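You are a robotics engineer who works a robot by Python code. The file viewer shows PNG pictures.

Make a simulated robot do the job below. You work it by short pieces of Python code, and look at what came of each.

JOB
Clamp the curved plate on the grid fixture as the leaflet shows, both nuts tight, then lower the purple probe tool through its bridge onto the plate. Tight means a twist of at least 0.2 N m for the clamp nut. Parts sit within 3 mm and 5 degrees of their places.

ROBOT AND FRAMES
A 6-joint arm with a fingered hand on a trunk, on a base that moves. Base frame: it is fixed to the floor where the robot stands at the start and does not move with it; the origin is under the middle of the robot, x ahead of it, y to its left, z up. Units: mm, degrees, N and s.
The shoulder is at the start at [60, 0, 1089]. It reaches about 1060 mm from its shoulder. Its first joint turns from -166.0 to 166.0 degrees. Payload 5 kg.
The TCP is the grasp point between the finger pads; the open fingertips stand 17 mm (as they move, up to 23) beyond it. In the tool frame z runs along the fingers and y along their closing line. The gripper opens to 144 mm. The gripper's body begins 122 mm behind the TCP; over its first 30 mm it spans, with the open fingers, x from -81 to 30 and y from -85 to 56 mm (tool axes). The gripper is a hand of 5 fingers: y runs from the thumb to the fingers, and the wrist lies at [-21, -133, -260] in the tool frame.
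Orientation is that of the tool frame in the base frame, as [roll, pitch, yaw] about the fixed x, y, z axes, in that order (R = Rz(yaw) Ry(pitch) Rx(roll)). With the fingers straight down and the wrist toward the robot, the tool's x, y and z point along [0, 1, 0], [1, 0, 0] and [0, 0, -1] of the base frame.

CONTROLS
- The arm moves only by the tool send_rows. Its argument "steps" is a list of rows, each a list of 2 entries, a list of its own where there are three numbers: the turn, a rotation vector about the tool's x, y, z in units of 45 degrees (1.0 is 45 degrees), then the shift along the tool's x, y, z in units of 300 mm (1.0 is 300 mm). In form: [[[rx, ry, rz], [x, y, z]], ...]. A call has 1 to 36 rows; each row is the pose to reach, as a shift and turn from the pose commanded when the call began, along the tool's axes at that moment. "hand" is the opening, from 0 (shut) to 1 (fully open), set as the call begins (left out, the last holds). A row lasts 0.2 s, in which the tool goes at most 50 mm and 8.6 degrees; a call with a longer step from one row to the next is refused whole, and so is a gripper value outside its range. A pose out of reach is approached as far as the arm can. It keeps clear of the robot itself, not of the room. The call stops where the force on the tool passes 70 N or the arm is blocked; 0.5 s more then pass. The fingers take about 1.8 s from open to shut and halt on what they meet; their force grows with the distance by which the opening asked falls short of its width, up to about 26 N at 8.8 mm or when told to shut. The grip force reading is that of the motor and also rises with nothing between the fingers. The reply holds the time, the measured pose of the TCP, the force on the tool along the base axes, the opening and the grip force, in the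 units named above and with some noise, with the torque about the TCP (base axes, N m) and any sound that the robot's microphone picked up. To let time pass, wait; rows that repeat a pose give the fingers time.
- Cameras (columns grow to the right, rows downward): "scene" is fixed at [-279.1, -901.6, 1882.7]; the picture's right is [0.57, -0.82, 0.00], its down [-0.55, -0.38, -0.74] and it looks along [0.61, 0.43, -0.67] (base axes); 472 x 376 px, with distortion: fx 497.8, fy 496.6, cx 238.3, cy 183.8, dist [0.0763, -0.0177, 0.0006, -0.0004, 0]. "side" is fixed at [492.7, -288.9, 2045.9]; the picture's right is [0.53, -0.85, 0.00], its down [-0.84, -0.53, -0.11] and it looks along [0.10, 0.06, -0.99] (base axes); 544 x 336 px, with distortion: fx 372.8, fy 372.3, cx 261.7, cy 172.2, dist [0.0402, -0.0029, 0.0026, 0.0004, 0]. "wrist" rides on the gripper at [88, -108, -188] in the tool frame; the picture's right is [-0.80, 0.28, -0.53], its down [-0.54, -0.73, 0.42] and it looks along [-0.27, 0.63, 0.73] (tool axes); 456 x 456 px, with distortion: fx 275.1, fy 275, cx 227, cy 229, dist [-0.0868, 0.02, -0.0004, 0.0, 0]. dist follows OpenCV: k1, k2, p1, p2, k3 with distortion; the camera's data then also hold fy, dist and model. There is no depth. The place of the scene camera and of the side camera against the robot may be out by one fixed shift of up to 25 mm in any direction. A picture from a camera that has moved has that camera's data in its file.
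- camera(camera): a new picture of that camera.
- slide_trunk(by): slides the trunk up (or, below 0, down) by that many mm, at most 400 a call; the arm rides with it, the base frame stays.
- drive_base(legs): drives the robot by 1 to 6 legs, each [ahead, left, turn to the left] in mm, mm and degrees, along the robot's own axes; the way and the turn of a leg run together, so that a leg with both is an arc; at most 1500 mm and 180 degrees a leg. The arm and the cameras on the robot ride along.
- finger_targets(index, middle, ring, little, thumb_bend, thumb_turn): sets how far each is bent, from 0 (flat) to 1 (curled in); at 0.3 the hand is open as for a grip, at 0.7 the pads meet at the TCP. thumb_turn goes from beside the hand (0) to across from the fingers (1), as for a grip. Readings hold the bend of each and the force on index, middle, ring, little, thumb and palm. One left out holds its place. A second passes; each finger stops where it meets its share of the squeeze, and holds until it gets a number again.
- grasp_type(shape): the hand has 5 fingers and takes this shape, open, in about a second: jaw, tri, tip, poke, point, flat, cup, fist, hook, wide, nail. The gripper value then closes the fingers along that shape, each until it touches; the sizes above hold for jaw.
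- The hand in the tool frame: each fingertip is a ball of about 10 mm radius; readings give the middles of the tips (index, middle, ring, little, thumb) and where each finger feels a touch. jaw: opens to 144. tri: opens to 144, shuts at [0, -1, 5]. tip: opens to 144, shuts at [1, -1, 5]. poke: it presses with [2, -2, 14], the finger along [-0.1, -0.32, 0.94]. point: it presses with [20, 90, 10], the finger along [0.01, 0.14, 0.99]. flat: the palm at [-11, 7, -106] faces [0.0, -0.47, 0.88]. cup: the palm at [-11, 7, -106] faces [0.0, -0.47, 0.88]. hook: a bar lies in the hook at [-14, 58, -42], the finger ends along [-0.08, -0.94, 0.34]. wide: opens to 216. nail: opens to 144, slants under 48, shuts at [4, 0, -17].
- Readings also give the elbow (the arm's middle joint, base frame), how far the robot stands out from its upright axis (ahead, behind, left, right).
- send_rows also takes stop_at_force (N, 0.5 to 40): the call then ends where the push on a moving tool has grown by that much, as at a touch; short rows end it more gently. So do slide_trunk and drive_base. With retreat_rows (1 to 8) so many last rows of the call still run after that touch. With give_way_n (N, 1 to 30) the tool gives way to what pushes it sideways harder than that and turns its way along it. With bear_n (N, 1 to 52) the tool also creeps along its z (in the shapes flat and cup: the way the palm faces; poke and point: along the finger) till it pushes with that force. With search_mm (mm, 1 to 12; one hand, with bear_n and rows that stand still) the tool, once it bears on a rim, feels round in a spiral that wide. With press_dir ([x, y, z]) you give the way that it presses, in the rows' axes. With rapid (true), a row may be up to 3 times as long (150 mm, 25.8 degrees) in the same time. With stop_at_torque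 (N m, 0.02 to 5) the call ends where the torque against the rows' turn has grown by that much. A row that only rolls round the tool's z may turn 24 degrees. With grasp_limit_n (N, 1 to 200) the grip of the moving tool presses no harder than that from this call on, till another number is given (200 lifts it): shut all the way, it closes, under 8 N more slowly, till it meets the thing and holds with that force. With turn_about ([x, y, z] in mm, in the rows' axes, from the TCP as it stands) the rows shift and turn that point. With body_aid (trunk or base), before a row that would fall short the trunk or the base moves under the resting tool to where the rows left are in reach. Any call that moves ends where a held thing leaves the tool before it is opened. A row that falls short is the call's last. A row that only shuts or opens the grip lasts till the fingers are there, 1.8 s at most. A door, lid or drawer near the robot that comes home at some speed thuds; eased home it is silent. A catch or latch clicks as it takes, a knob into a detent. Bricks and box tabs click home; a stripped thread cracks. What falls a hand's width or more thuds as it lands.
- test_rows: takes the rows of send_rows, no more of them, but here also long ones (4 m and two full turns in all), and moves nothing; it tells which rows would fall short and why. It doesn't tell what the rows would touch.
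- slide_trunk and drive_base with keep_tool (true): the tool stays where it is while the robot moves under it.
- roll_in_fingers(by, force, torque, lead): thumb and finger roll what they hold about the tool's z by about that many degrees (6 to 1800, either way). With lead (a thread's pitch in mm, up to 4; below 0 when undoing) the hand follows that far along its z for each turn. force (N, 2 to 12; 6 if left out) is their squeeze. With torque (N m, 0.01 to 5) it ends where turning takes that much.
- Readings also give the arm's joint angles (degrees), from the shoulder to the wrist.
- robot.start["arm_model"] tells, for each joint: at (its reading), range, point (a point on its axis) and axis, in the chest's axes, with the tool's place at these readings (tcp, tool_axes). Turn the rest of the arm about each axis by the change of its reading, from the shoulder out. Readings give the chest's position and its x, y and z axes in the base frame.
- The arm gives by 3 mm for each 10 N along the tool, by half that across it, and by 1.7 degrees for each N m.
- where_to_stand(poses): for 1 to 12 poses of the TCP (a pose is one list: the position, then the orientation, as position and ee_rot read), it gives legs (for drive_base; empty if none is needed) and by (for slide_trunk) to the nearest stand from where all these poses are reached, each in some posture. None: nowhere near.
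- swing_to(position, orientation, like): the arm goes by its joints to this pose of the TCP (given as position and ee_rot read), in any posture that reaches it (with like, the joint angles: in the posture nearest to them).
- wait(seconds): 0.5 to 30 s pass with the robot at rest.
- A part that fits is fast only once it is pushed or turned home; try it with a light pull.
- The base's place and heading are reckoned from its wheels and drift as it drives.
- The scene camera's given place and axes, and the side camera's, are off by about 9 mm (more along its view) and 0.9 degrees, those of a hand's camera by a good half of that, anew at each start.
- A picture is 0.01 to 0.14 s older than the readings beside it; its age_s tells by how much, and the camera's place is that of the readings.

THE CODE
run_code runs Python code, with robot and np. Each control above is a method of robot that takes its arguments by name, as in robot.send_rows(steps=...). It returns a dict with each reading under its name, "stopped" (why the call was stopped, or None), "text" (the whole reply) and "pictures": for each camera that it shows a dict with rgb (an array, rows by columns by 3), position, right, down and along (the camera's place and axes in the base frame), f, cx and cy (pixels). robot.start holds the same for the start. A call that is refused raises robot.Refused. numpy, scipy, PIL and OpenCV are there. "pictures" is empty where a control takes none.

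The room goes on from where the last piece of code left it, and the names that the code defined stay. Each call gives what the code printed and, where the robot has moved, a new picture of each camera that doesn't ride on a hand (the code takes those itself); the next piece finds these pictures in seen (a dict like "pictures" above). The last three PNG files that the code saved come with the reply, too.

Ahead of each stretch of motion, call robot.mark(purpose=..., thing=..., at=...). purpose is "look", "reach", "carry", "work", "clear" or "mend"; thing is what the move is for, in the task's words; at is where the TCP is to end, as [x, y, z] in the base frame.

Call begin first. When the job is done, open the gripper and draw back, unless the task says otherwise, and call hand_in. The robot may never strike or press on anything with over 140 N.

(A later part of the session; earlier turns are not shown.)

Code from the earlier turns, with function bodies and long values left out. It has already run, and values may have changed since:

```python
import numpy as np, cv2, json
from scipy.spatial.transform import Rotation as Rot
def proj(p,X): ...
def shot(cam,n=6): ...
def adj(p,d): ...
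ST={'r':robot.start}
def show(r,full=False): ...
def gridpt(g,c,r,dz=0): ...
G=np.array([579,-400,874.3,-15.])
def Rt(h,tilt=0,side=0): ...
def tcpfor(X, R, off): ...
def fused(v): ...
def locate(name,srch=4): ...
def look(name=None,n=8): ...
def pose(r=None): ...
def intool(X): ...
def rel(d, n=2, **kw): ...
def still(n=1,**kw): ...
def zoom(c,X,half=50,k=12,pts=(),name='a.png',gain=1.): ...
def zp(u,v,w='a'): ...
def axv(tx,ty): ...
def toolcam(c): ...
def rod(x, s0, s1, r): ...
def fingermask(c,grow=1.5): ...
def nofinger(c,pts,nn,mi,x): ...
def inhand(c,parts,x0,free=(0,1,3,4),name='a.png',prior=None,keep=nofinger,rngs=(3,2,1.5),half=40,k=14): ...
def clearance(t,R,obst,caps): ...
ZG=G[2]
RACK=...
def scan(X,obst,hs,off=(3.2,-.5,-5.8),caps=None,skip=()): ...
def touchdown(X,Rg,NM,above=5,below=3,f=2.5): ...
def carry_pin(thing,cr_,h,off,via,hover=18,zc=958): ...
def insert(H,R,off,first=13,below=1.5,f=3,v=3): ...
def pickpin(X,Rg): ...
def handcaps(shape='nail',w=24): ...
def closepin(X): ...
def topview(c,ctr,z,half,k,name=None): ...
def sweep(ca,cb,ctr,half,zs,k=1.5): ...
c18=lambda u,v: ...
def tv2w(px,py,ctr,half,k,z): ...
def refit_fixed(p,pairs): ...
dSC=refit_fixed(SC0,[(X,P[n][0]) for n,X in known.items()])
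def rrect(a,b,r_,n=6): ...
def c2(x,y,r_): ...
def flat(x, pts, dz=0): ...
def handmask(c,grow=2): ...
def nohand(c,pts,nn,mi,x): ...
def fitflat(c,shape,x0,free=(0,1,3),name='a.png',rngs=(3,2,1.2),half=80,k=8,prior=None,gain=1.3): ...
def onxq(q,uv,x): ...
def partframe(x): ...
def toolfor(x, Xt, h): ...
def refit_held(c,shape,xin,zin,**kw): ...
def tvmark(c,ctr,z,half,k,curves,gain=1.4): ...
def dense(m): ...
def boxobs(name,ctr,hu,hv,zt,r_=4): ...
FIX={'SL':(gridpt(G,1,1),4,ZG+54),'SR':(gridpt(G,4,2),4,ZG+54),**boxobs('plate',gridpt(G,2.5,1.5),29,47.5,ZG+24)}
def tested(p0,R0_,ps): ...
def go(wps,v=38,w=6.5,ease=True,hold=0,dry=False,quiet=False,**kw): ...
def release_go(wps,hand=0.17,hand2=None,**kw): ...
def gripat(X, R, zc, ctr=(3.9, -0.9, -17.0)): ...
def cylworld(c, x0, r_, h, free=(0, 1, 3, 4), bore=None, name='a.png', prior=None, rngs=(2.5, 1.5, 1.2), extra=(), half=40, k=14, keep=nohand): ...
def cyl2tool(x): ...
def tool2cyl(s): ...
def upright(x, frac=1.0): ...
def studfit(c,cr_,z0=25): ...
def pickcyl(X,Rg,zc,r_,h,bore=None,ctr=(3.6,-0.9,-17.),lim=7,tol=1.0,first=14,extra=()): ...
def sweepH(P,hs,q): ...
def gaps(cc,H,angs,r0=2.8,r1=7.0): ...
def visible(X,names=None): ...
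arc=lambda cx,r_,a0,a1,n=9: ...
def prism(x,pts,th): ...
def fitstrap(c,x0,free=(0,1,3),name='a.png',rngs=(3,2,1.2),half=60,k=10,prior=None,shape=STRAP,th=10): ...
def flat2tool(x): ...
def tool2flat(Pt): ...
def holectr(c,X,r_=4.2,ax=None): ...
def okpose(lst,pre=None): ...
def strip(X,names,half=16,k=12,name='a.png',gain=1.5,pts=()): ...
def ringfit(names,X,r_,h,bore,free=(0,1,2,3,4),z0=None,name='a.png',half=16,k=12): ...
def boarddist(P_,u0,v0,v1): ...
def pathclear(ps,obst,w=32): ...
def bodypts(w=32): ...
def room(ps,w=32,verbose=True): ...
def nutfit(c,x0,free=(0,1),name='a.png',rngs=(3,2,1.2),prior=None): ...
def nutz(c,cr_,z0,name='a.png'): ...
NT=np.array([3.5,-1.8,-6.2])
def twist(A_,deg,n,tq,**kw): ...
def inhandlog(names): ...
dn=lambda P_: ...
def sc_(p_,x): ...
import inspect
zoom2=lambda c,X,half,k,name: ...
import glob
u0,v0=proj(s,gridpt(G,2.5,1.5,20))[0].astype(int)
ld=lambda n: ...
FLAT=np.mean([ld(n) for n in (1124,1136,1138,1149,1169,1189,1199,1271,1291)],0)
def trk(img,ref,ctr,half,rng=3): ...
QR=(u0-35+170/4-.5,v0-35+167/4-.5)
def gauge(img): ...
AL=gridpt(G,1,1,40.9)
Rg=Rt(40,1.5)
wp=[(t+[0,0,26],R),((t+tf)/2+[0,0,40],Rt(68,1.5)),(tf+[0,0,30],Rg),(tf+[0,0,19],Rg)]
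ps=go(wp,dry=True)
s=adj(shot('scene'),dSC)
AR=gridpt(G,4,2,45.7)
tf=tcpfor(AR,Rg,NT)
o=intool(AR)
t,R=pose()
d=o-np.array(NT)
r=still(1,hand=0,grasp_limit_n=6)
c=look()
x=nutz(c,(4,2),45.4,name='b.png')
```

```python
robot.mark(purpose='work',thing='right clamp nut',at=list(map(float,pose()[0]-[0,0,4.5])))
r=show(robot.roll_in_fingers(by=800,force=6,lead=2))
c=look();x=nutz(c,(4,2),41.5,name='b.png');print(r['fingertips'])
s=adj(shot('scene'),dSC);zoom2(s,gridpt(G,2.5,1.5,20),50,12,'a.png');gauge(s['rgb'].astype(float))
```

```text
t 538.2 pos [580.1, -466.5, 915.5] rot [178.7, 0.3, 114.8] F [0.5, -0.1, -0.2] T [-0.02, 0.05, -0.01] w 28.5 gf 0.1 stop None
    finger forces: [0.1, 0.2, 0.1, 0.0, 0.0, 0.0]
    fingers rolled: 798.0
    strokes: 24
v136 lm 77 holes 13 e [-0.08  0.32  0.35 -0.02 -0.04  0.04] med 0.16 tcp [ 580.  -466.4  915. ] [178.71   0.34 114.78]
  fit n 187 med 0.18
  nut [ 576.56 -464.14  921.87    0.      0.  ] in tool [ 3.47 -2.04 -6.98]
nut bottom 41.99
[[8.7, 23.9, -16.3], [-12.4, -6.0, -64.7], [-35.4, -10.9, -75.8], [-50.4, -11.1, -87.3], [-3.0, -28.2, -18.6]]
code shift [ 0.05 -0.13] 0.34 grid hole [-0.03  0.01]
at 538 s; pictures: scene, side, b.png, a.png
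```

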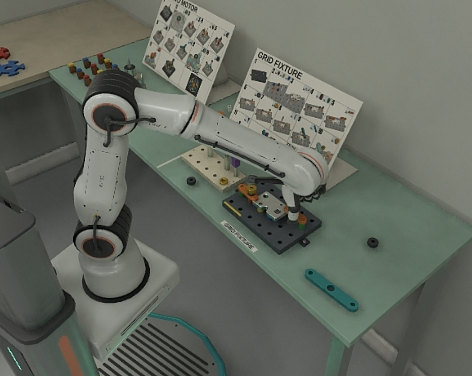

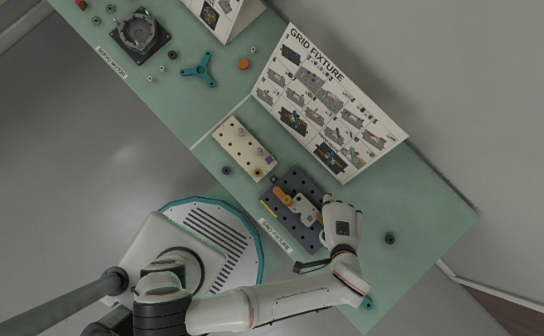

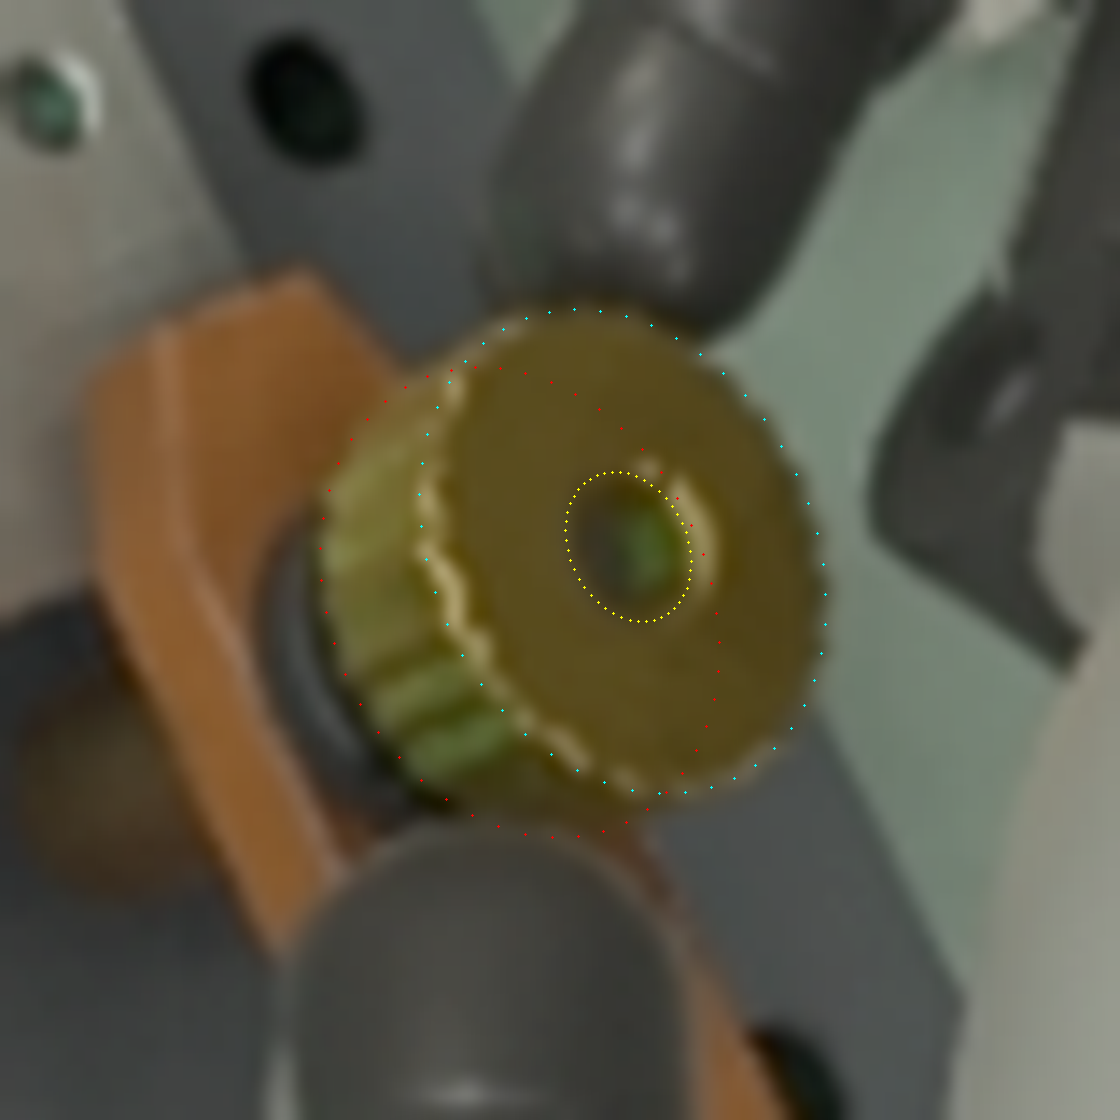

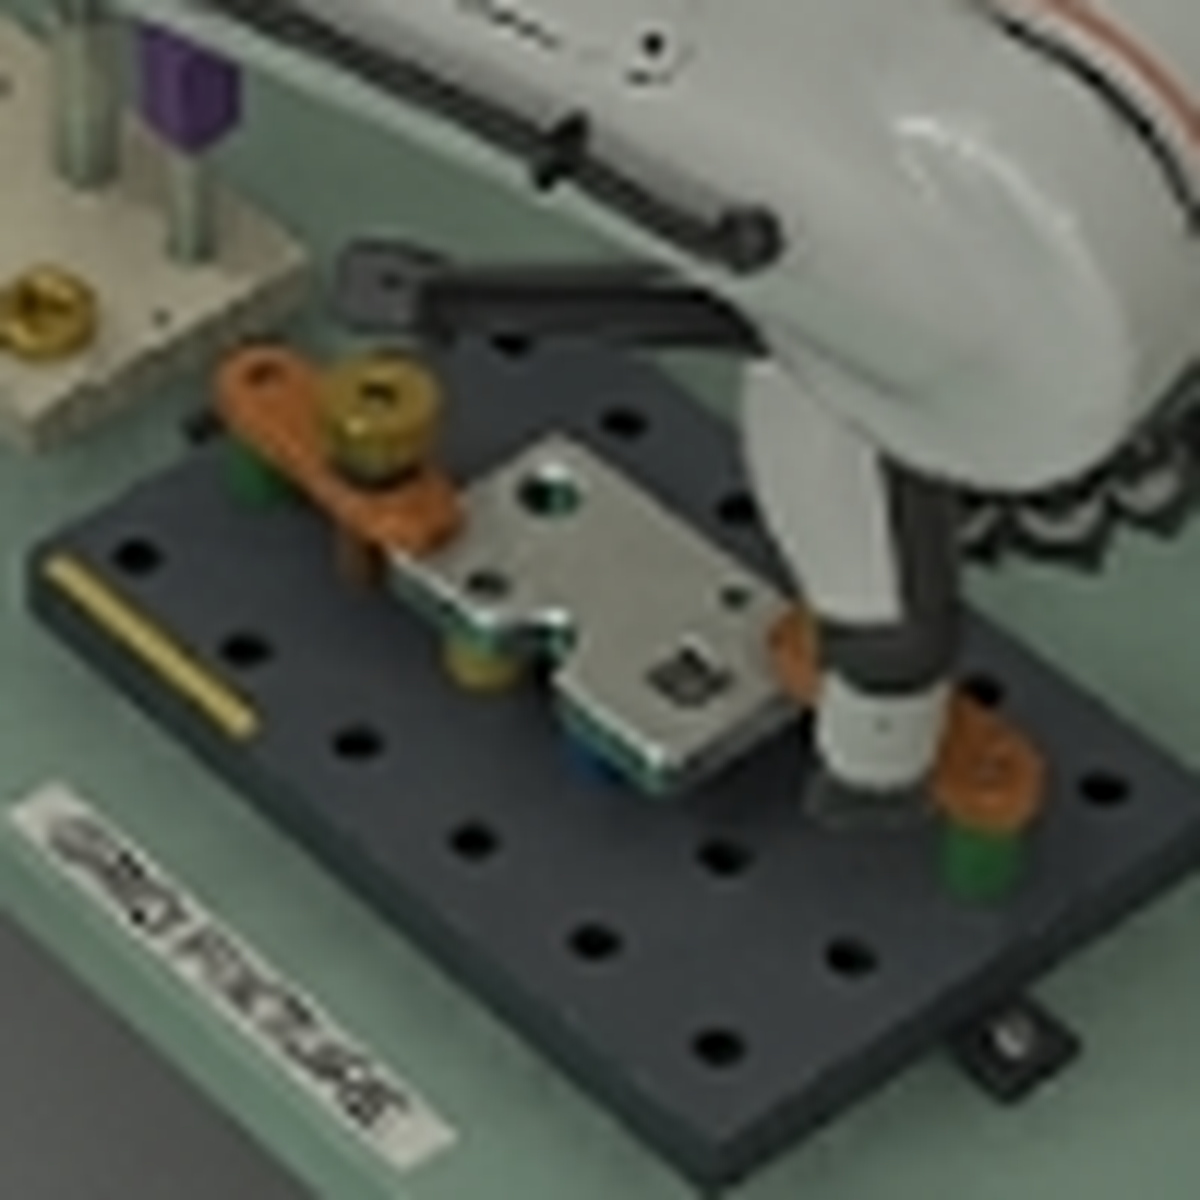

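```python
r=show(robot.roll_in_fingers(by=265,force=6,lead=1.7),True)
c=look();x=nutz(c,(4,2),41,name='b.png');print(r['fingertips'])
s=adj(shot('scene'),dSC);zoom2(s,gridpt(G,2.5,1.5,20),50,12,'a.png');gauge(s['rgb'].astype(float))
```

```text
t 558.9 pos [580.1, -465.7, 913.1] rot [178.7, 0.3, 114.8] F [0.2, -0.4, -0.5] T [-0.01, -0.03, 0.0] w 28.0 gf 0.1 stop None
    time_s: 558.9
    position: [580.1, -465.7, 913.1]
    ee_rot: [178.7, 0.3, 114.8]
    contact_force: [0.2, -0.4, -0.5]
    mean force: [0.02, -0.54, 0.51]
    ft_torque: [-0.01, -0.03, 0.0]
    gripper_width: 28.0
    gripper_force: 0.1
    shape: nail
    bend: [0.72, 0.95, 0.97, 0.99, 0.48, 1.0]
    finger forces: [0.1, 0.0, 0.0, 0.0, 0.1, 0.0]
    fingertips: [[9.8, 23.9, -16.2], [-11.6, -5.0, -72.1], [-34.3, -8.8, -82.9], [-52.4, -9.4, -92.6], [-3.8, -27.2, -17.8]]
    joint angles: [54.2, 7.4, 0.0, 113.3, 25.5, 70.0, -122.1]
    elbow: [245.7, -243.2, 1345.2]
    trunk travel left (down, up): [-411.0, 179.0]
    robot x, y, heading: [135.9, -174.4, 0.0]
    stands out: [519.0, 319.0, 319.0, 430.0]
    chest position: [134.3, -171.6, 1001.5]
    chest axes: [[1.0, -0.0003, -0.0004], [0.0003, 1.0, 0.0005], [0.0004, -0.0005, 1.0]]
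    fingers rolled: 264.0
    strokes: 9
v137 lm 77 holes 13 e [ 0.01  0.14 -0.03 -0.04 -0.02  0.  ] med 0.16 tcp [ 580.  -466.4  913.5] [178.71   0.34 114.78]
  fit n 190 med 0.21
  nut [ 576.56 -464.14  920.61    0.      0.  ] in tool [ 3.42 -2.04 -7.17]
nut bottom 40.72
[[9.8, 23.9, -16.2], [-11.6, -5.0, -72.1], [-34.3, -8.8, -82.9], [-52.4, -9.4, -92.6], [-3.8, -27.2, -17.8]]
code shift [ 0.09 -0.12] 0.28 grid hole [-0.04  0.02]
at 559 s; pictures: scene, side, b.png, a.png
```

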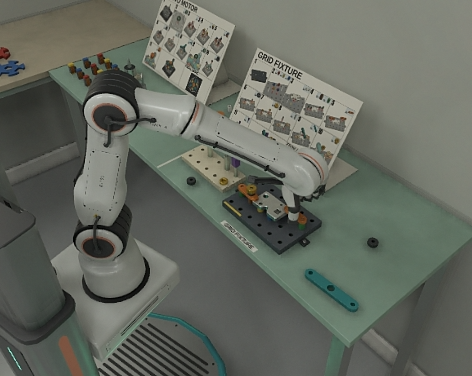

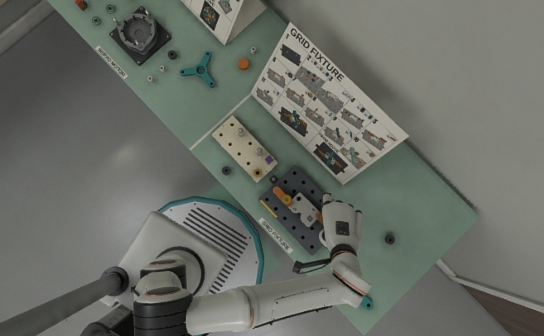

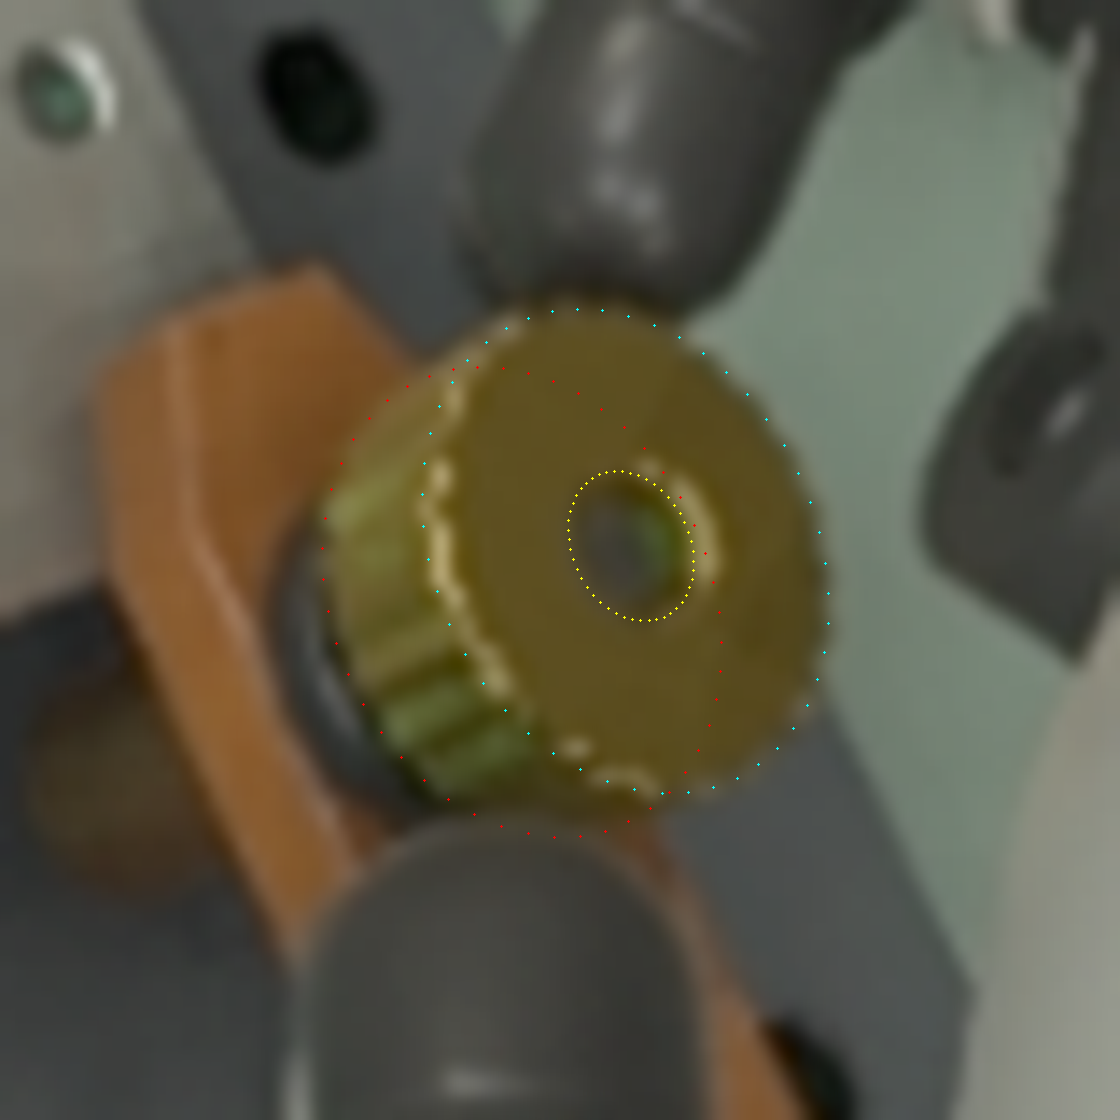

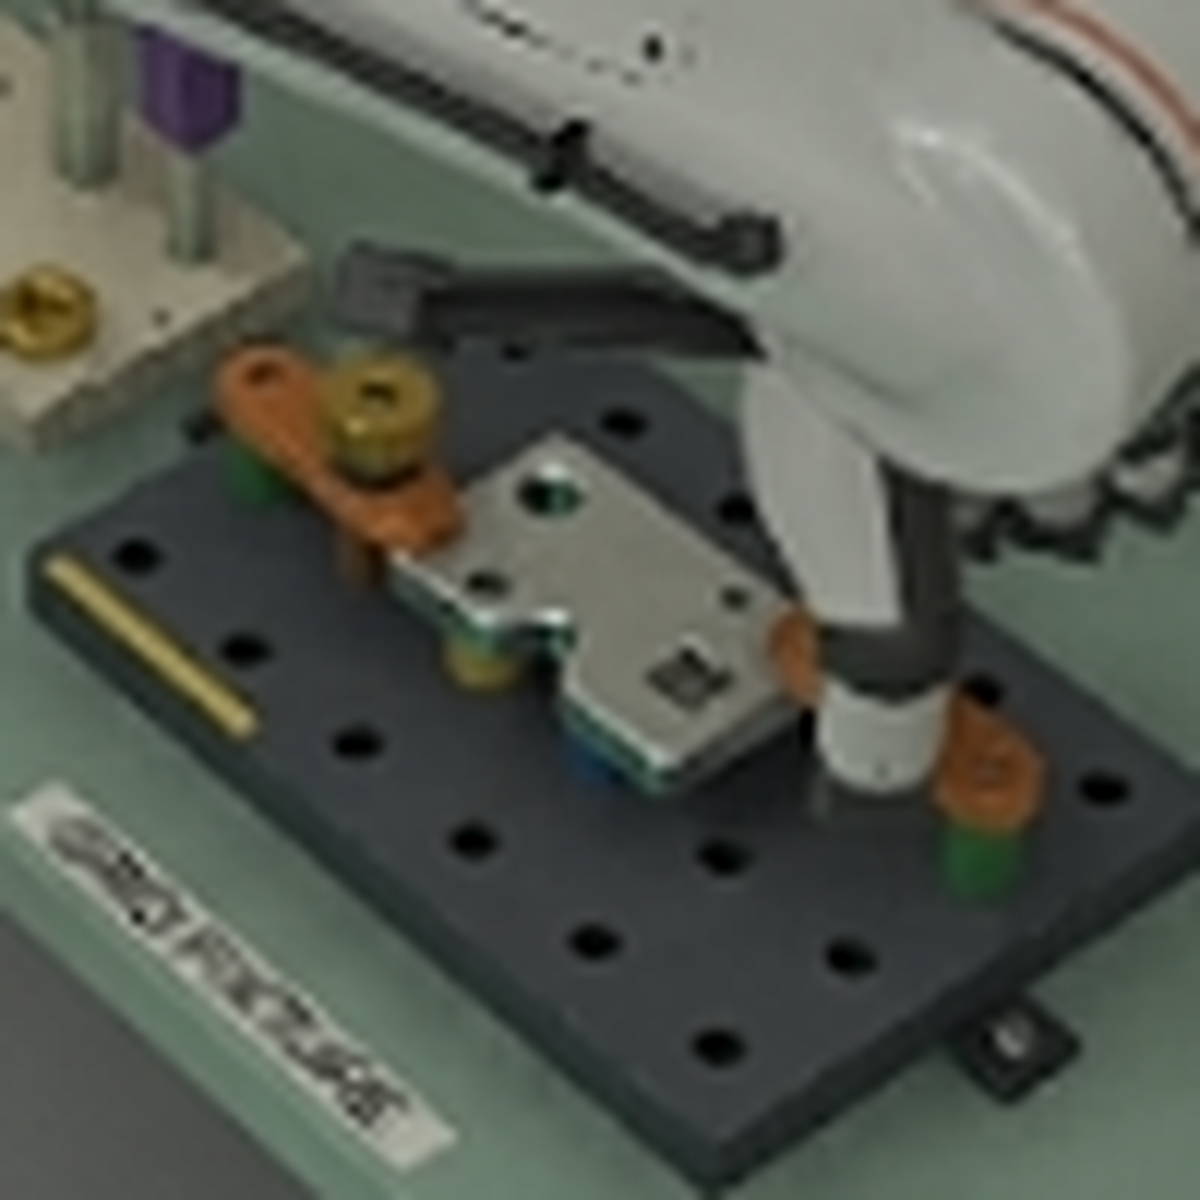

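```python
AR=gridpt(G,4,2,41.1)
r=still(1,hand=0,grasp_limit_n=24)
c=look();print(intool(AR).round(2),r['fingertips'])
r=twist(AR,46,14,0.26)
c=look();x=nutz(c,(4,2),41,name='b.png')
s=adj(shot('scene'),dSC);zoom2(s,gridpt(G,2.5,1.5,20),50,12,'a.png');gauge(s['rgb'].astype(float))
```

```text
t 560.2 pos [580.1, -466.0, 912.8] rot [178.7, 0.3, 114.8] F [-0.4, -1.0, 0.6] T [0.02, 0.02, -0.03] w 20.8 gf 23.8 stop None
    mean force: [-0.26, -0.84, -0.22]
    finger forces: [19.5, 0.1, 0.0, 0.1, 20.1, 0.1]
    touch: [[4.1, 12.2, -16.8], -, -, -, [2.9, -14.8, -18.5]]
    joints allow a turn about the tool's z of: [50.0, -50.0]
v138 lm 78 holes 13 e [-0.04  0.11 -0.1  -0.02 -0.04  0.  ] med 0.15 tcp [ 580.  -466.7  913.1] [178.66   0.33 114.76]
[ 3.71 -1.86 -7.47] [[3.5, 18.9, -16.1], [-11.8, -5.7, -76.8], [-35.7, -9.7, -86.9], [-51.1, -9.5, -94.7], [3.2, -22.6, -17.9]]
t 563.4 pos [575.9, -467.0, 913.4] rot [178.5, -0.1, 68.8] F [-0.3, -0.1, -0.6] T [0.01, 0.03, 0.07] w 20.2 gf 24.0 stop None
    finger forces: [22.1, 0.0, 0.0, 0.1, 20.6, 0.1]
    touch: [[4.3, 11.8, -15.8], -, -, -, [2.2, -15.1, -17.8]]
    joints allow a turn about the tool's z of: [0.0, -100.0]
torque about the stud [0.01  0.037 0.069] [[3.5, 18.9, -16.1], [-12.0, -3.6, -83.2], [-36.3, -6.2, -93.2], [-53.2, -7.9, -99.8], [2.3, -22.7, -18.0]]
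v139 lm 29 holes 10 e [ 0.25 -0.26 -0.4  -0.05  0.04  0.41] med 0.27 tcp [ 577.2 -467.7  912.8] [178.57  -0.04  69.2 ]
  fit n 135 med 0.19
  nut [ 576.56 -464.14  920.23    0.      0.  ] in tool [ 3.08 -1.69 -7.45]
nut bottom 40.34
code shift [-3.08  1.53] 1.24 grid hole [-0.1   0.03]
at 563 s; pictures: scene, side, b.png, a.png
```

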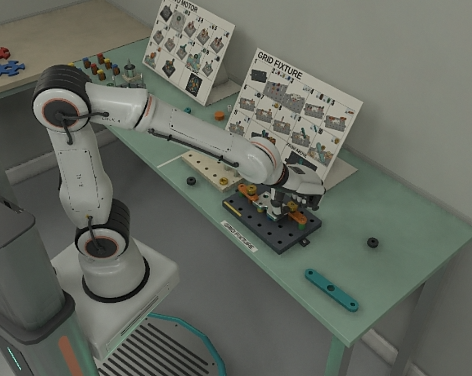

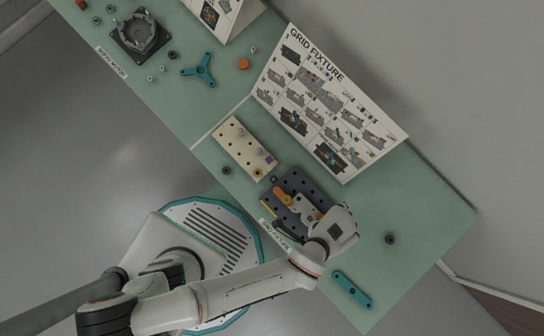

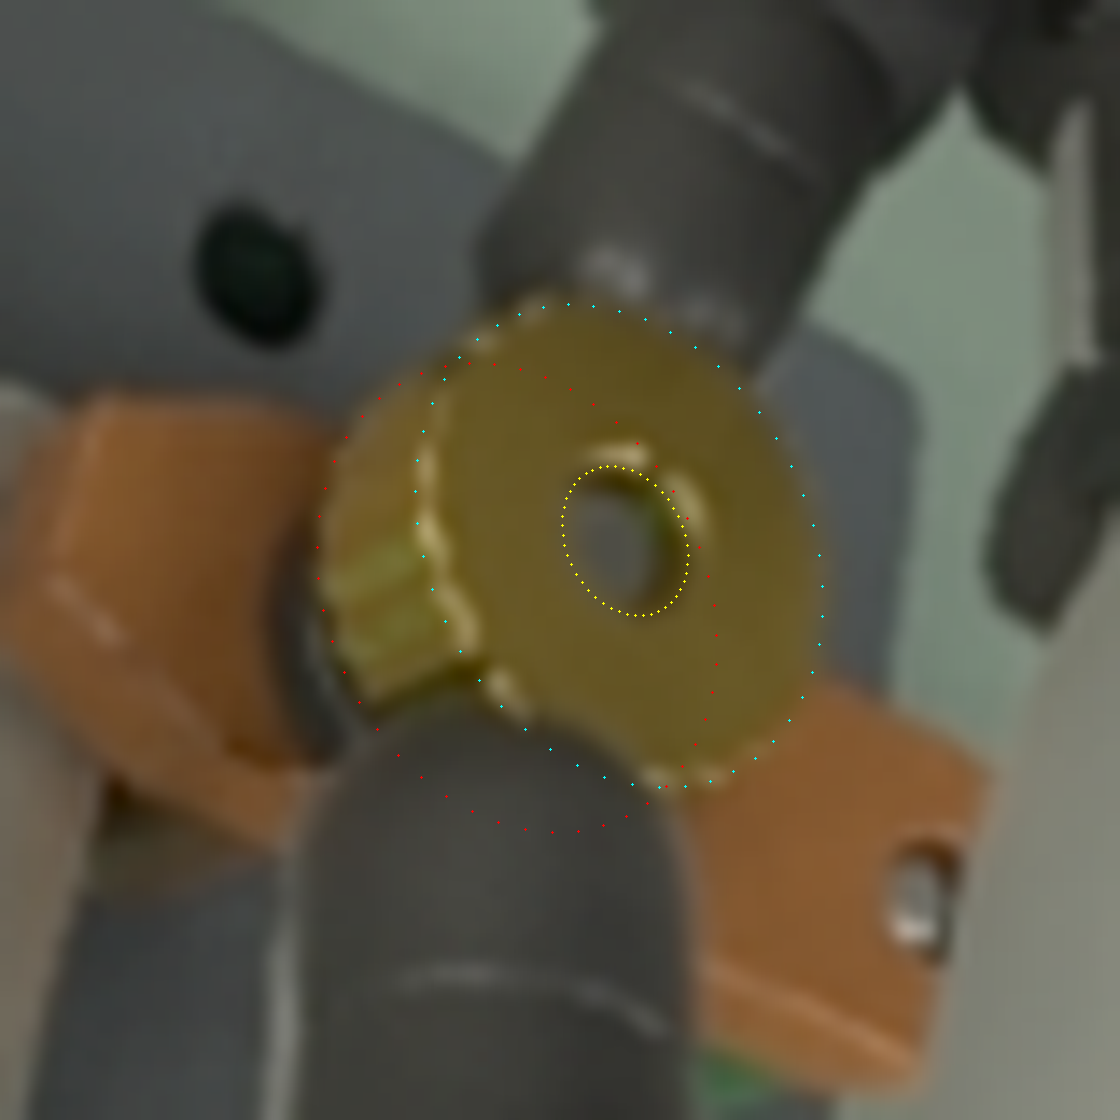

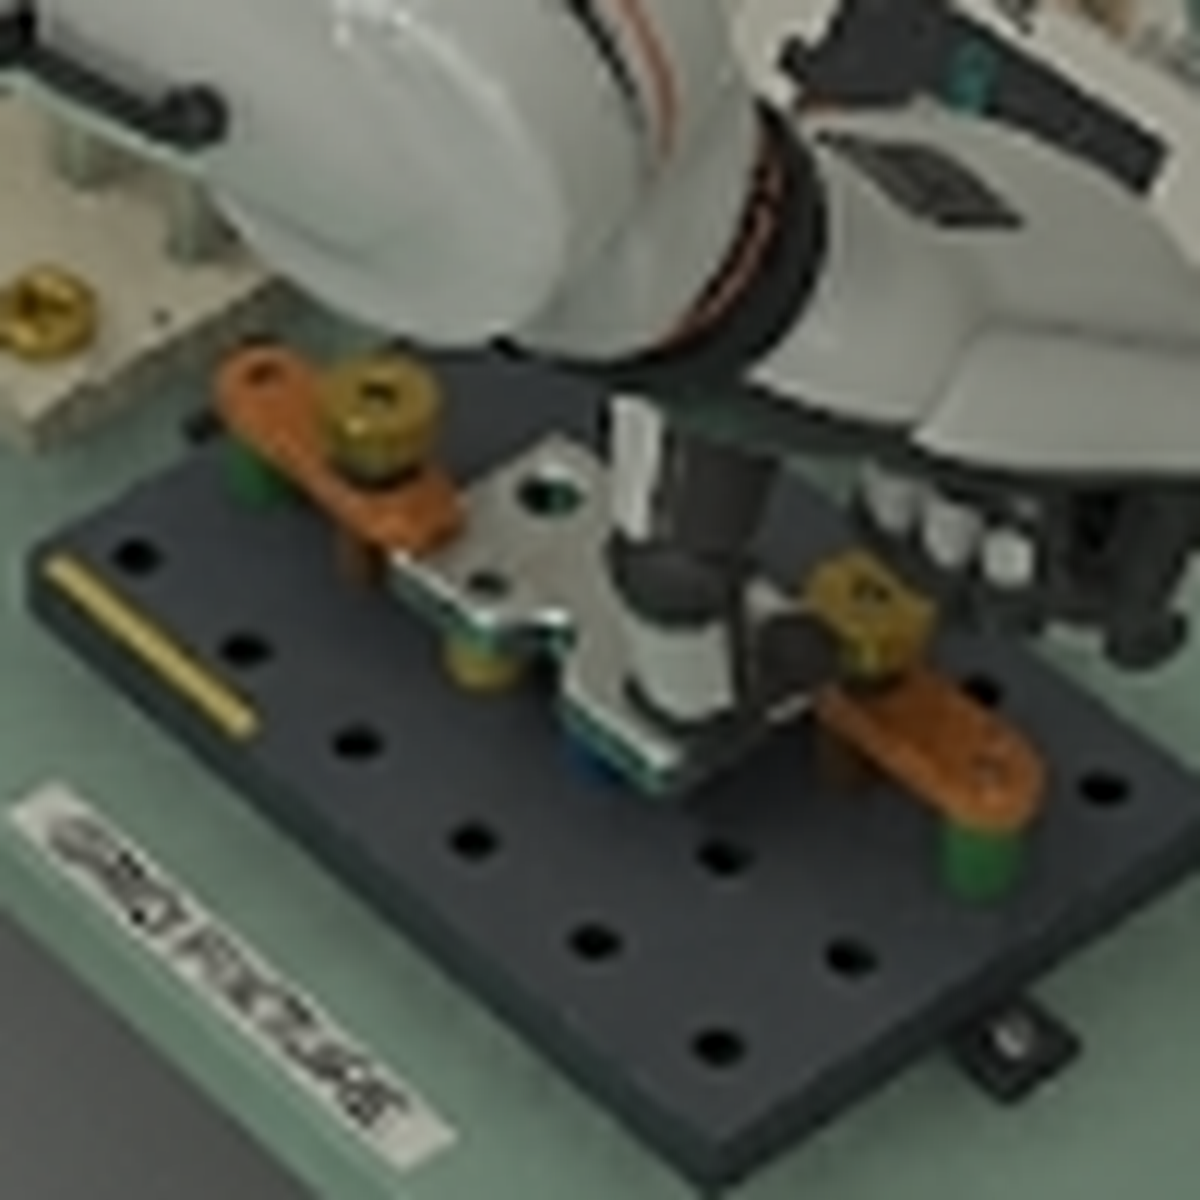

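```python
px=lambda a,b:(u0-50+a/12-.5,v0-50+b/12-.5)
print(proj(s,gridpt(G,2.5,1.5,20)),u0,v0)
def gauge2(img):
    o=[]
    for nm,p_,h_ in (('bighole',px(548,492),3.5),('backcorner',px(555,445),2.5),('frontcorner',px(655,765),3),('code',QR,4.5),('Lstrap',px(435,520),3),('Rheel',px(995,780),4)):
        a,e=trk(img,FLAT,p_,h_,2);o.append('%s %s %.2f'%(nm,a.round(2),e))
    print(' | '.join(o))
gauge2(s['rgb'].astype(float));gauge2(ST['tip_scene']['rgb'].astype(float))
fs=sorted([f for f in glob.glob('pics/*scene.png')],key=lambda f:int(f.split('/')[1].split('_')[0]));ns=[int(f.split('/')[1].split('_')[0]) for f in fs];print(ns[-40:])
for k in (-8,-15,-22,-30): gauge2(np.mean([ld(n) for n in ns[k-4:k]],0))
```

```text
[[270.66163165 205.33623436]] 270 205
bighole [-0.17 -0.07] 0.19 | backcorner [-0.33 -0.1 ] 0.15 | frontcorner [-0.07 -0.11] 0.68 | code [-3.08  1.53] 1.24 | Lstrap [-0.21  0.18] 0.56 | Rheel [0.07 0.97] 0.69
bighole [-0.27  0.08] 0.28 | backcorner [-0.29  0.18] 0.21 | frontcorner [0.83 0.13] 0.69 | code [ 0.05 -2.24] 0.32 | Lstrap [-0.13  0.29] 0.74 | Rheel [-0.05 -0.02] 0.36
[1579, 1580, 1581, 1590, 1592, 1593, 1594, 1595, 1596, 1597, 1605, 1618, 1619, 1620, 1621, 1622, 1623, 1624, 1644, 1654, 1655, 1656, 1657, 1658, 1659, 1660, 1670, 1671, 1672, 1673, 1674, 1675, 1676, 1695, 1696, 1697, 1698, 1699, 1700, 1701]
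bighole [-0.23 -0.06] 0.16 | backcorner [-0.43 -0.12] 0.14 | frontcorner [ 0.12 -0.25] 0.33 | code [ 0.09 -0.12] 0.28 | Lstrap [-0.23  0.18] 0.59 | Rheel [0.29 0.93] 0.76
bighole [-0.25 -0.07] 0.16 | backcorner [-0.43 -0.13] 0.14 | frontcorner [-0.05 -0.43] 0.39 | code [ 0.05 -0.13] 0.34 | Lstrap [-0.23  0.2 ] 0.54 | Rheel [0.35 1.05] 0.78
bighole [-0.26 -0.05] 0.16 | backcorner [-0.43 -0.1 ] 0.14 | frontcorner [ 0.01 -0.39] 0.41 | code [ 0.08 -0.12] 0.32 | Lstrap [-0.24  0.21] 0.53 | Rheel [-0.05  0.47] 0.64
bighole [0.8  1.14] 0.86 | backcorner [ 2.35 -3.23] 0.51 | frontcorner [ 0.02 -0.32] 0.42 | code [ 0.01 -0.12] 0.34 | Lstrap [-0.05  0.05] 0.81 | Rheel [-0.18  0.22] 0.33
at 563 s; pictures: none, as the robot has not moved
```

```python
def restroke(A_,h1,hand=0.235,lim=24,off=NT):
    h0=Rot.from_matrix(pose()[1]).as_euler('xyz',degrees=True)[2]-75
    still(1,hand=hand)
    wp=[(tcpfor(A_,Rt(h,1.5),off),Rt(h,1.5)) for h in np.linspace(h0,h1,4)[1:]]
    r=go(wp,w=8,stop_at_force=4,quiet=True)
    c=look();o=intool(A_);print(o.round(2));t,R=pose();d=o-np.array(off)
    if np.abs(d).max()>1.2: r=rel(R@d*.7,1,hand=0,grasp_limit_n=lim)
    return still(1,hand=0,grasp_limit_n=lim)
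AR=gridpt(G,4,2,40.8)
r=restroke(AR,50)
r=twist(AR,50,18,0.26)
c=look();x=nutz(c,(4,2),40.3,name='b.png')
s=adj(shot('scene'),dSC);zoom2(s,gridpt(G,2.5,1.5,20),50,12,'a.png');gauge2(s['rgb'].astype(float))
```

```text
t 564.9 pos [575.2, -468.6, 912.7] rot [178.6, 0.0, 68.8] F [-0.3, 0.7, 1.1] T [0.02, -0.01, -0.03] w 35.0 gf 0.1 stop None
    mean force: [0.36, -0.42, -0.29]
    finger forces: [0.0, 0.1, 0.1, 0.1, 0.0, 0.1]
    joints allow a turn about the tool's z of: [0.0, -100.0]
v140 lm 28 holes 11 e [ 1.1  -0.36  0.71 -0.01 -0.02  0.08] med 0.29 tcp [ 576.5 -468.3  912.9] [178.62  -0.04  68.88]
t 567.1 pos [581.3, -465.4, 914.6] rot [178.8, 0.0, 125.1] F [0.1, -0.3, -0.5] T [0.03, -0.01, 0.02] w 34.5 gf 0.0 stop None
    finger forces: [0.0, 0.1, 0.1, 0.0, 0.0, 0.1]
    joints allow a turn about the tool's z of: [60.0, -40.0]
v141 lm 87 holes 12 e [-0.17  0.73 -0.08 -0.09 -0.12 -0.4 ] med 0.15 tcp [ 581.1 -465.5  914.6] [178.79   0.23 124.77]
[ 3.7  -2.82 -5.7 ]
t 568.7 pos [581.2, -465.9, 914.0] rot [178.8, 0.0, 125.0] F [-0.6, -1.1, -1.0] T [-0.01, -0.03, 0.02] w 20.4 gf 24.0 stop None
    mean force: [-0.15, -0.39, 0.11]
    finger forces: [21.0, 0.1, 0.0, 0.1, 21.9, 0.1]
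    touch: [[4.6, 12.2, -15.6], -, -, -, [2.5, -16.3, -18.0]]
    joints allow a turn about the tool's z of: [60.0, -40.0]
v142 lm 86 holes 11 e [-0.54  0.82 -0.22  0.   -0.03  0.02] med 0.14 tcp [ 580.7 -465.8  913.9] [178.78  -0.01 125.04]
t 572.7 pos [577.9, -469.6, 914.0] rot [178.9, -0.2, 75.1] F [-0.1, -1.4, 0.3] T [0.01, -0.03, 0.12] w 19.4 gf 23.4 stop None
    finger forces: [21.4, 0.0, 0.0, 0.1, 21.5, 0.0]
    touch: [[4.2, 11.0, -16.8], -, -, -, [2.2, -15.3, -18.0]]
    joints allow a turn about the tool's z of: [10.0, -90.0]
torque about the stud [-0.014 -0.03   0.114] [[3.8, 18.0, -15.3], [-12.7, -3.0, -83.2], [-36.8, -7.3, -93.3], [-51.9, -8.5, -99.7], [1.2, -23.1, -17.5]]
v143 lm 31 holes 10 e [ 0.56  1.53  0.25  0.03 -0.07  0.09] med 0.26 tcp [ 578.4 -467.5  914.1] [178.78  -0.27  75.26]
  fit n 140 med 0.21
  nut [ 576.56 -464.14  920.23    0.      0.  ] in tool [ 2.85 -2.46 -6.17]
nut bottom 40.35
bighole [-0.16 -0.1 ] 0.22 | backcorner [-0.29 -0.15] 0.20 | frontcorner [-0.1  -0.13] 0.61 | code [-3.05  2.21] 1.19 | Lstrap [-0.22  0.14] 0.59 | Rheel [-0.14  0.96] 0.68
at 573 s; pictures: scene, side, b.png, a.png
```

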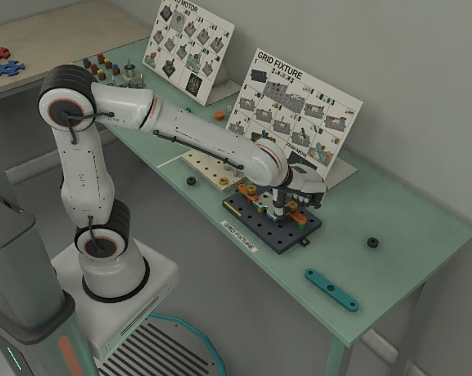

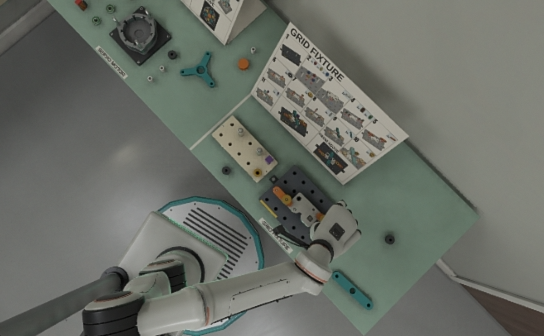

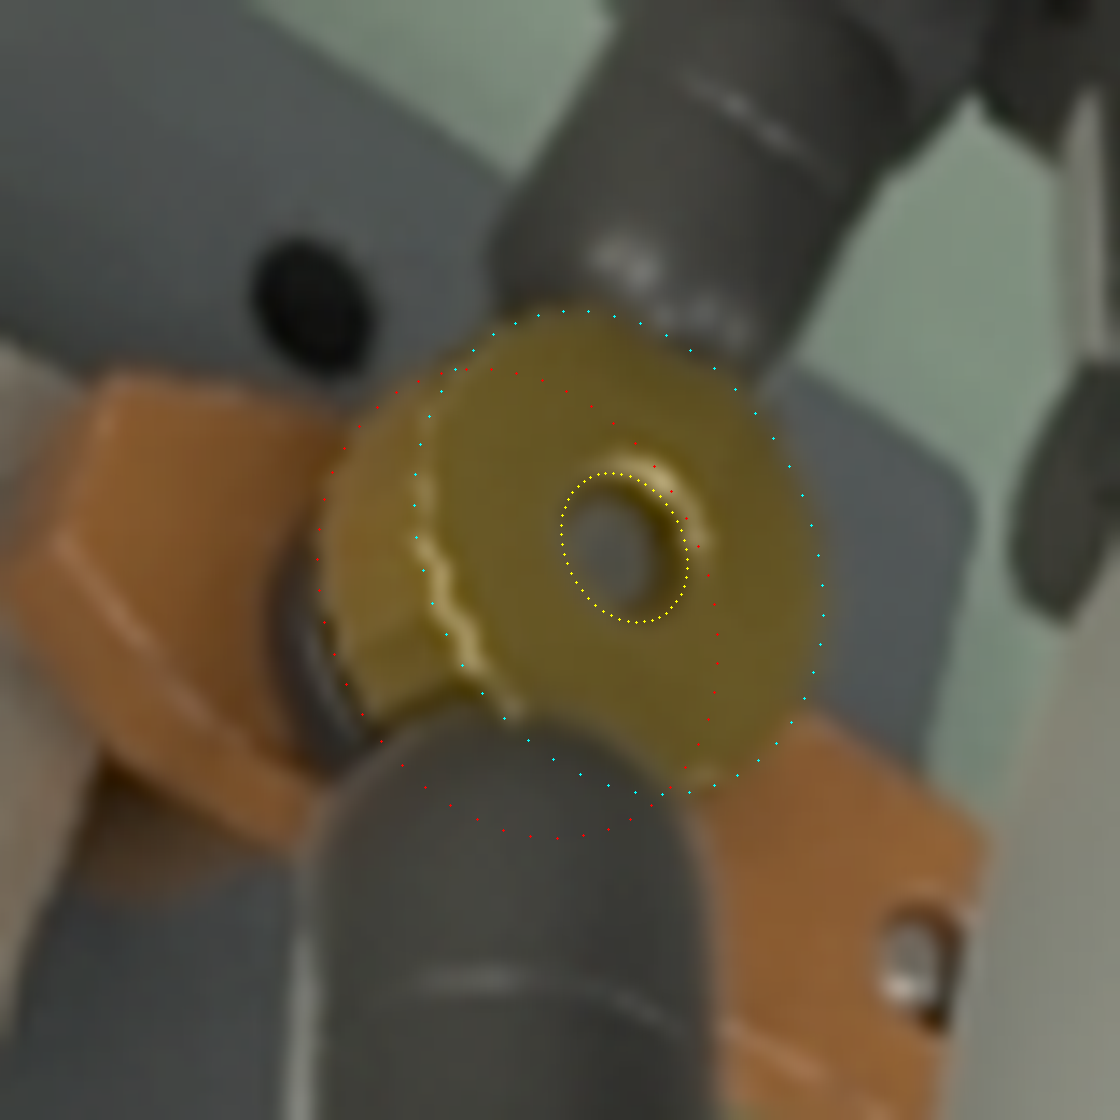

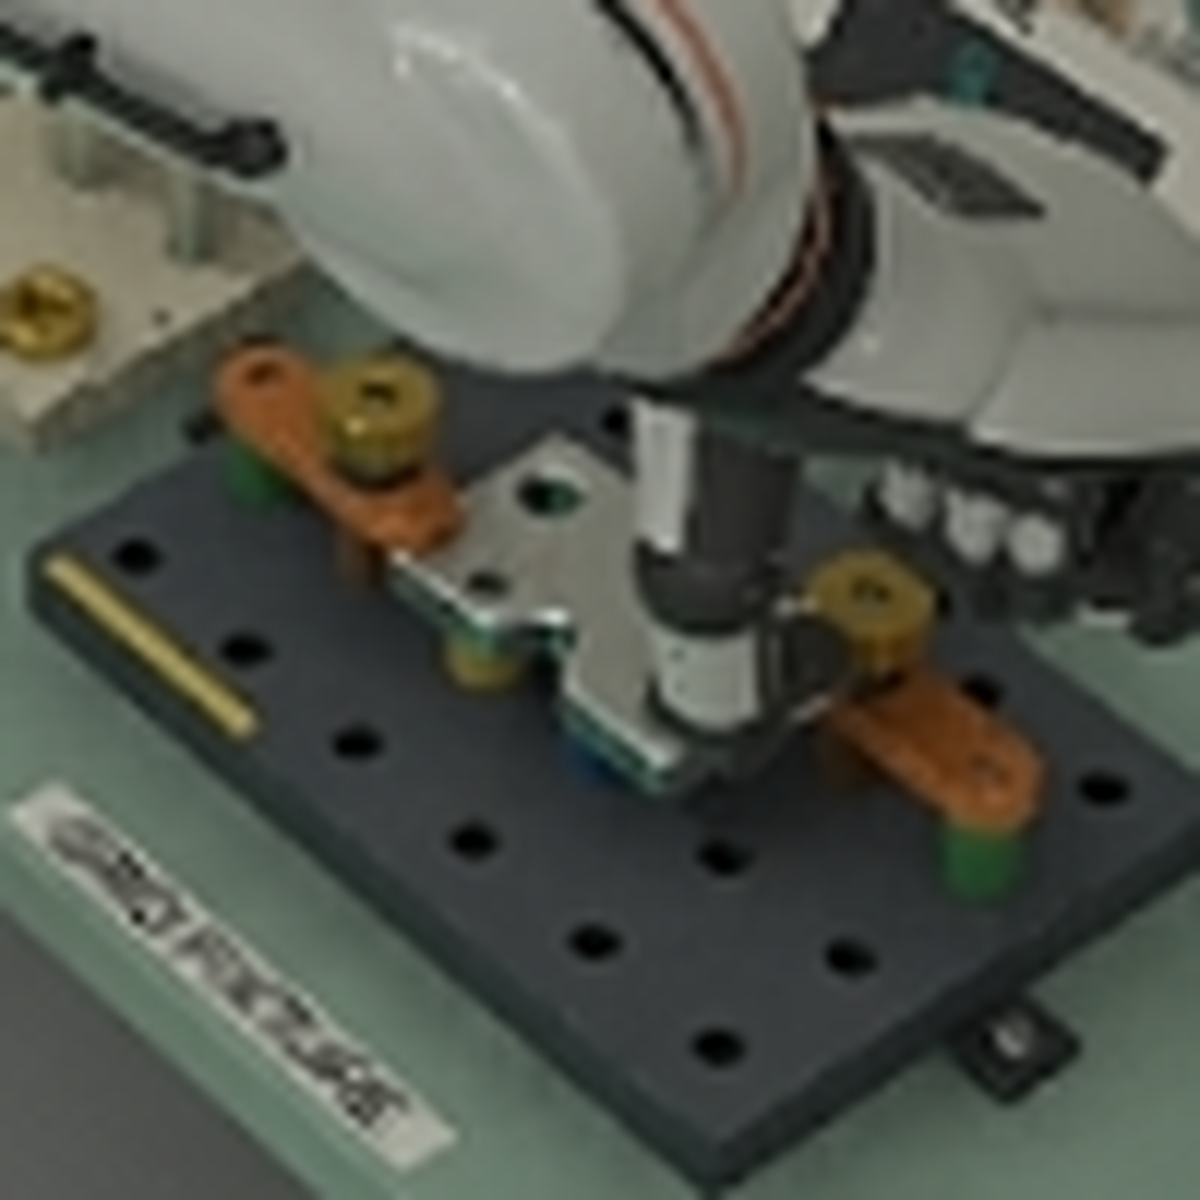

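```python
def restroke(A_,h1,hand=0.235,lim=24,off=NT,w=8):
    h0=Rot.from_matrix(pose()[1]).as_euler('xyz',degrees=True)[2]-75
    still(1,hand=hand)
    wp=[(tcpfor(A_,Rt(h,1.5),off),Rt(h,1.5)) for h in np.linspace(h0,h1,5)[1:]]
    r=go(wp,w=w,stop_at_force=4,quiet=True)
    c=look();o=intool(A_);print(o.round(2));t,R=pose();d=o-np.array(off)
    if np.abs(d).max()>1.3: r=rel(R@d*.7,1,hand=0,grasp_limit_n=lim)
    return still(1,hand=0,grasp_limit_n=lim)
AR=gridpt(G,4,2,40.4)
r=restroke(AR,80,lim=26)
r=twist(AR,84,26,0.28)
c=look();x=nutz(c,(4,2),40.0,name='b.png')
s=adj(shot('scene'),dSC);zoom2(s,gridpt(G,2.5,1.5,20),50,12,'a.png');gauge2(s['rgb'].astype(float))
```

```text
t 574.2 pos [576.3, -469.1, 915.0] rot [178.7, -0.1, 75.0] F [-0.8, 0.0, 0.5] T [-0.01, -0.02, 0.03] w 34.6 gf 0.0 stop None
    mean force: [0.19, -0.3, -0.44]
    finger forces: [0.1, 0.0, 0.0, 0.1, 0.0, 0.1]
    joints allow a turn about the tool's z of: [10.0, -90.0]
v144 lm 31 holes 10 e [ 0.41  0.55 -0.4   0.    0.02  0.1 ] med 0.24 tcp [ 577.8 -468.1  915. ] [178.71  -0.12  75.08]
t 577.1 pos [581.5, -464.3, 913.8] rot [178.5, 0.2, 155.0] F [-0.2, 0.6, 0.4] T [0.05, -0.03, 0.01] w 34.3 gf 0.1 stop None
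    finger forces: [0.0, 0.1, 0.0, 0.0, 0.0, 0.0]
    joints allow a turn about the tool's z of: [90.0, -10.0]
v145 lm 46 holes 10 e [ 0.26  0.1  -0.37 -0.18 -0.    0.04] med 0.22 tcp [ 581.6 -464.1  913.5] [178.7    0.33 155.02]
[ 4.56 -2.01 -6.38]
t 578.3 pos [581.1, -465.0, 913.4] rot [178.5, 0.1, 155.0] F [1.5, -1.4, 0.5] T [0.03, 0.01, -0.05] w 22.0 gf 19.5 stop None
    mean force: [0.29, -0.3, 0.18]
    finger forces: [15.3, 0.0, 0.0, 0.0, 15.5, 0.1]
    touch: [[4.6, 11.7, -17.1], -, -, -, [4.4, -15.4, -18.3]]
    joints allow a turn about the tool's z of: [90.0, -10.0]
v146 lm 46 holes 10 e [ 0.18  0.34 -0.61 -0.07  0.01 -0.04] med 0.19 tcp [ 581.5 -464.4  912.8] [178.6    0.16 154.86]
t 584.1 pos [579.3, -468.3, 912.6] rot [178.4, 0.1, 96.8] F [-0.7, 1.3, 0.3] T [-0.04, -0.02, 0.27] w 20.6 gf 25.8 stop stopped in row 19: the torque grew by the amount asked; the commanded pose is now the measured one
    finger forces: [24.5, 0.1, 0.1, 0.0, 24.4, 0.0]
    touch: [[2.7, 12.1, -17.1], -, -, -, [4.3, -15.2, -17.2]]
    joints allow a turn about the tool's z of: [30.0, -70.0]
    stopped in row 19: the torque grew by the amount asked; the commanded pose is now the measured one
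torque about the stud [-0.017 -0.009  0.276] [[4.4, 19.3, -16.3], [-12.2, -2.6, -83.7], [-36.0, -6.5, -92.9], [-52.8, -7.7, -99.6], [3.9, -22.5, -19.4]]
v147 lm 55 holes 10 e [-0.06  0.53 -0.37  0.04  0.05  0.06] med 0.17 tcp [ 579.2 -468.1  912.8] [178.45   0.04  96.81]
  fit n 119 med 0.24
  nut [ 576.56 -464.14  920.06    0.      0.  ] in tool [ 4.24 -1.97 -7.34]
nut bottom 40.18
bighole [-0.2  -0.08] 0.17 | backcorner [-0.28 -0.13] 0.17 | frontcorner [ 0.27 -0.05] 0.18 | code [-0.28 -0.04] 0.65 | Lstrap [-0.26  0.15] 0.57 | Rheel [-0.01  0.68] 0.69
at 584 s; pictures: scene, side, b.png, a.png
```

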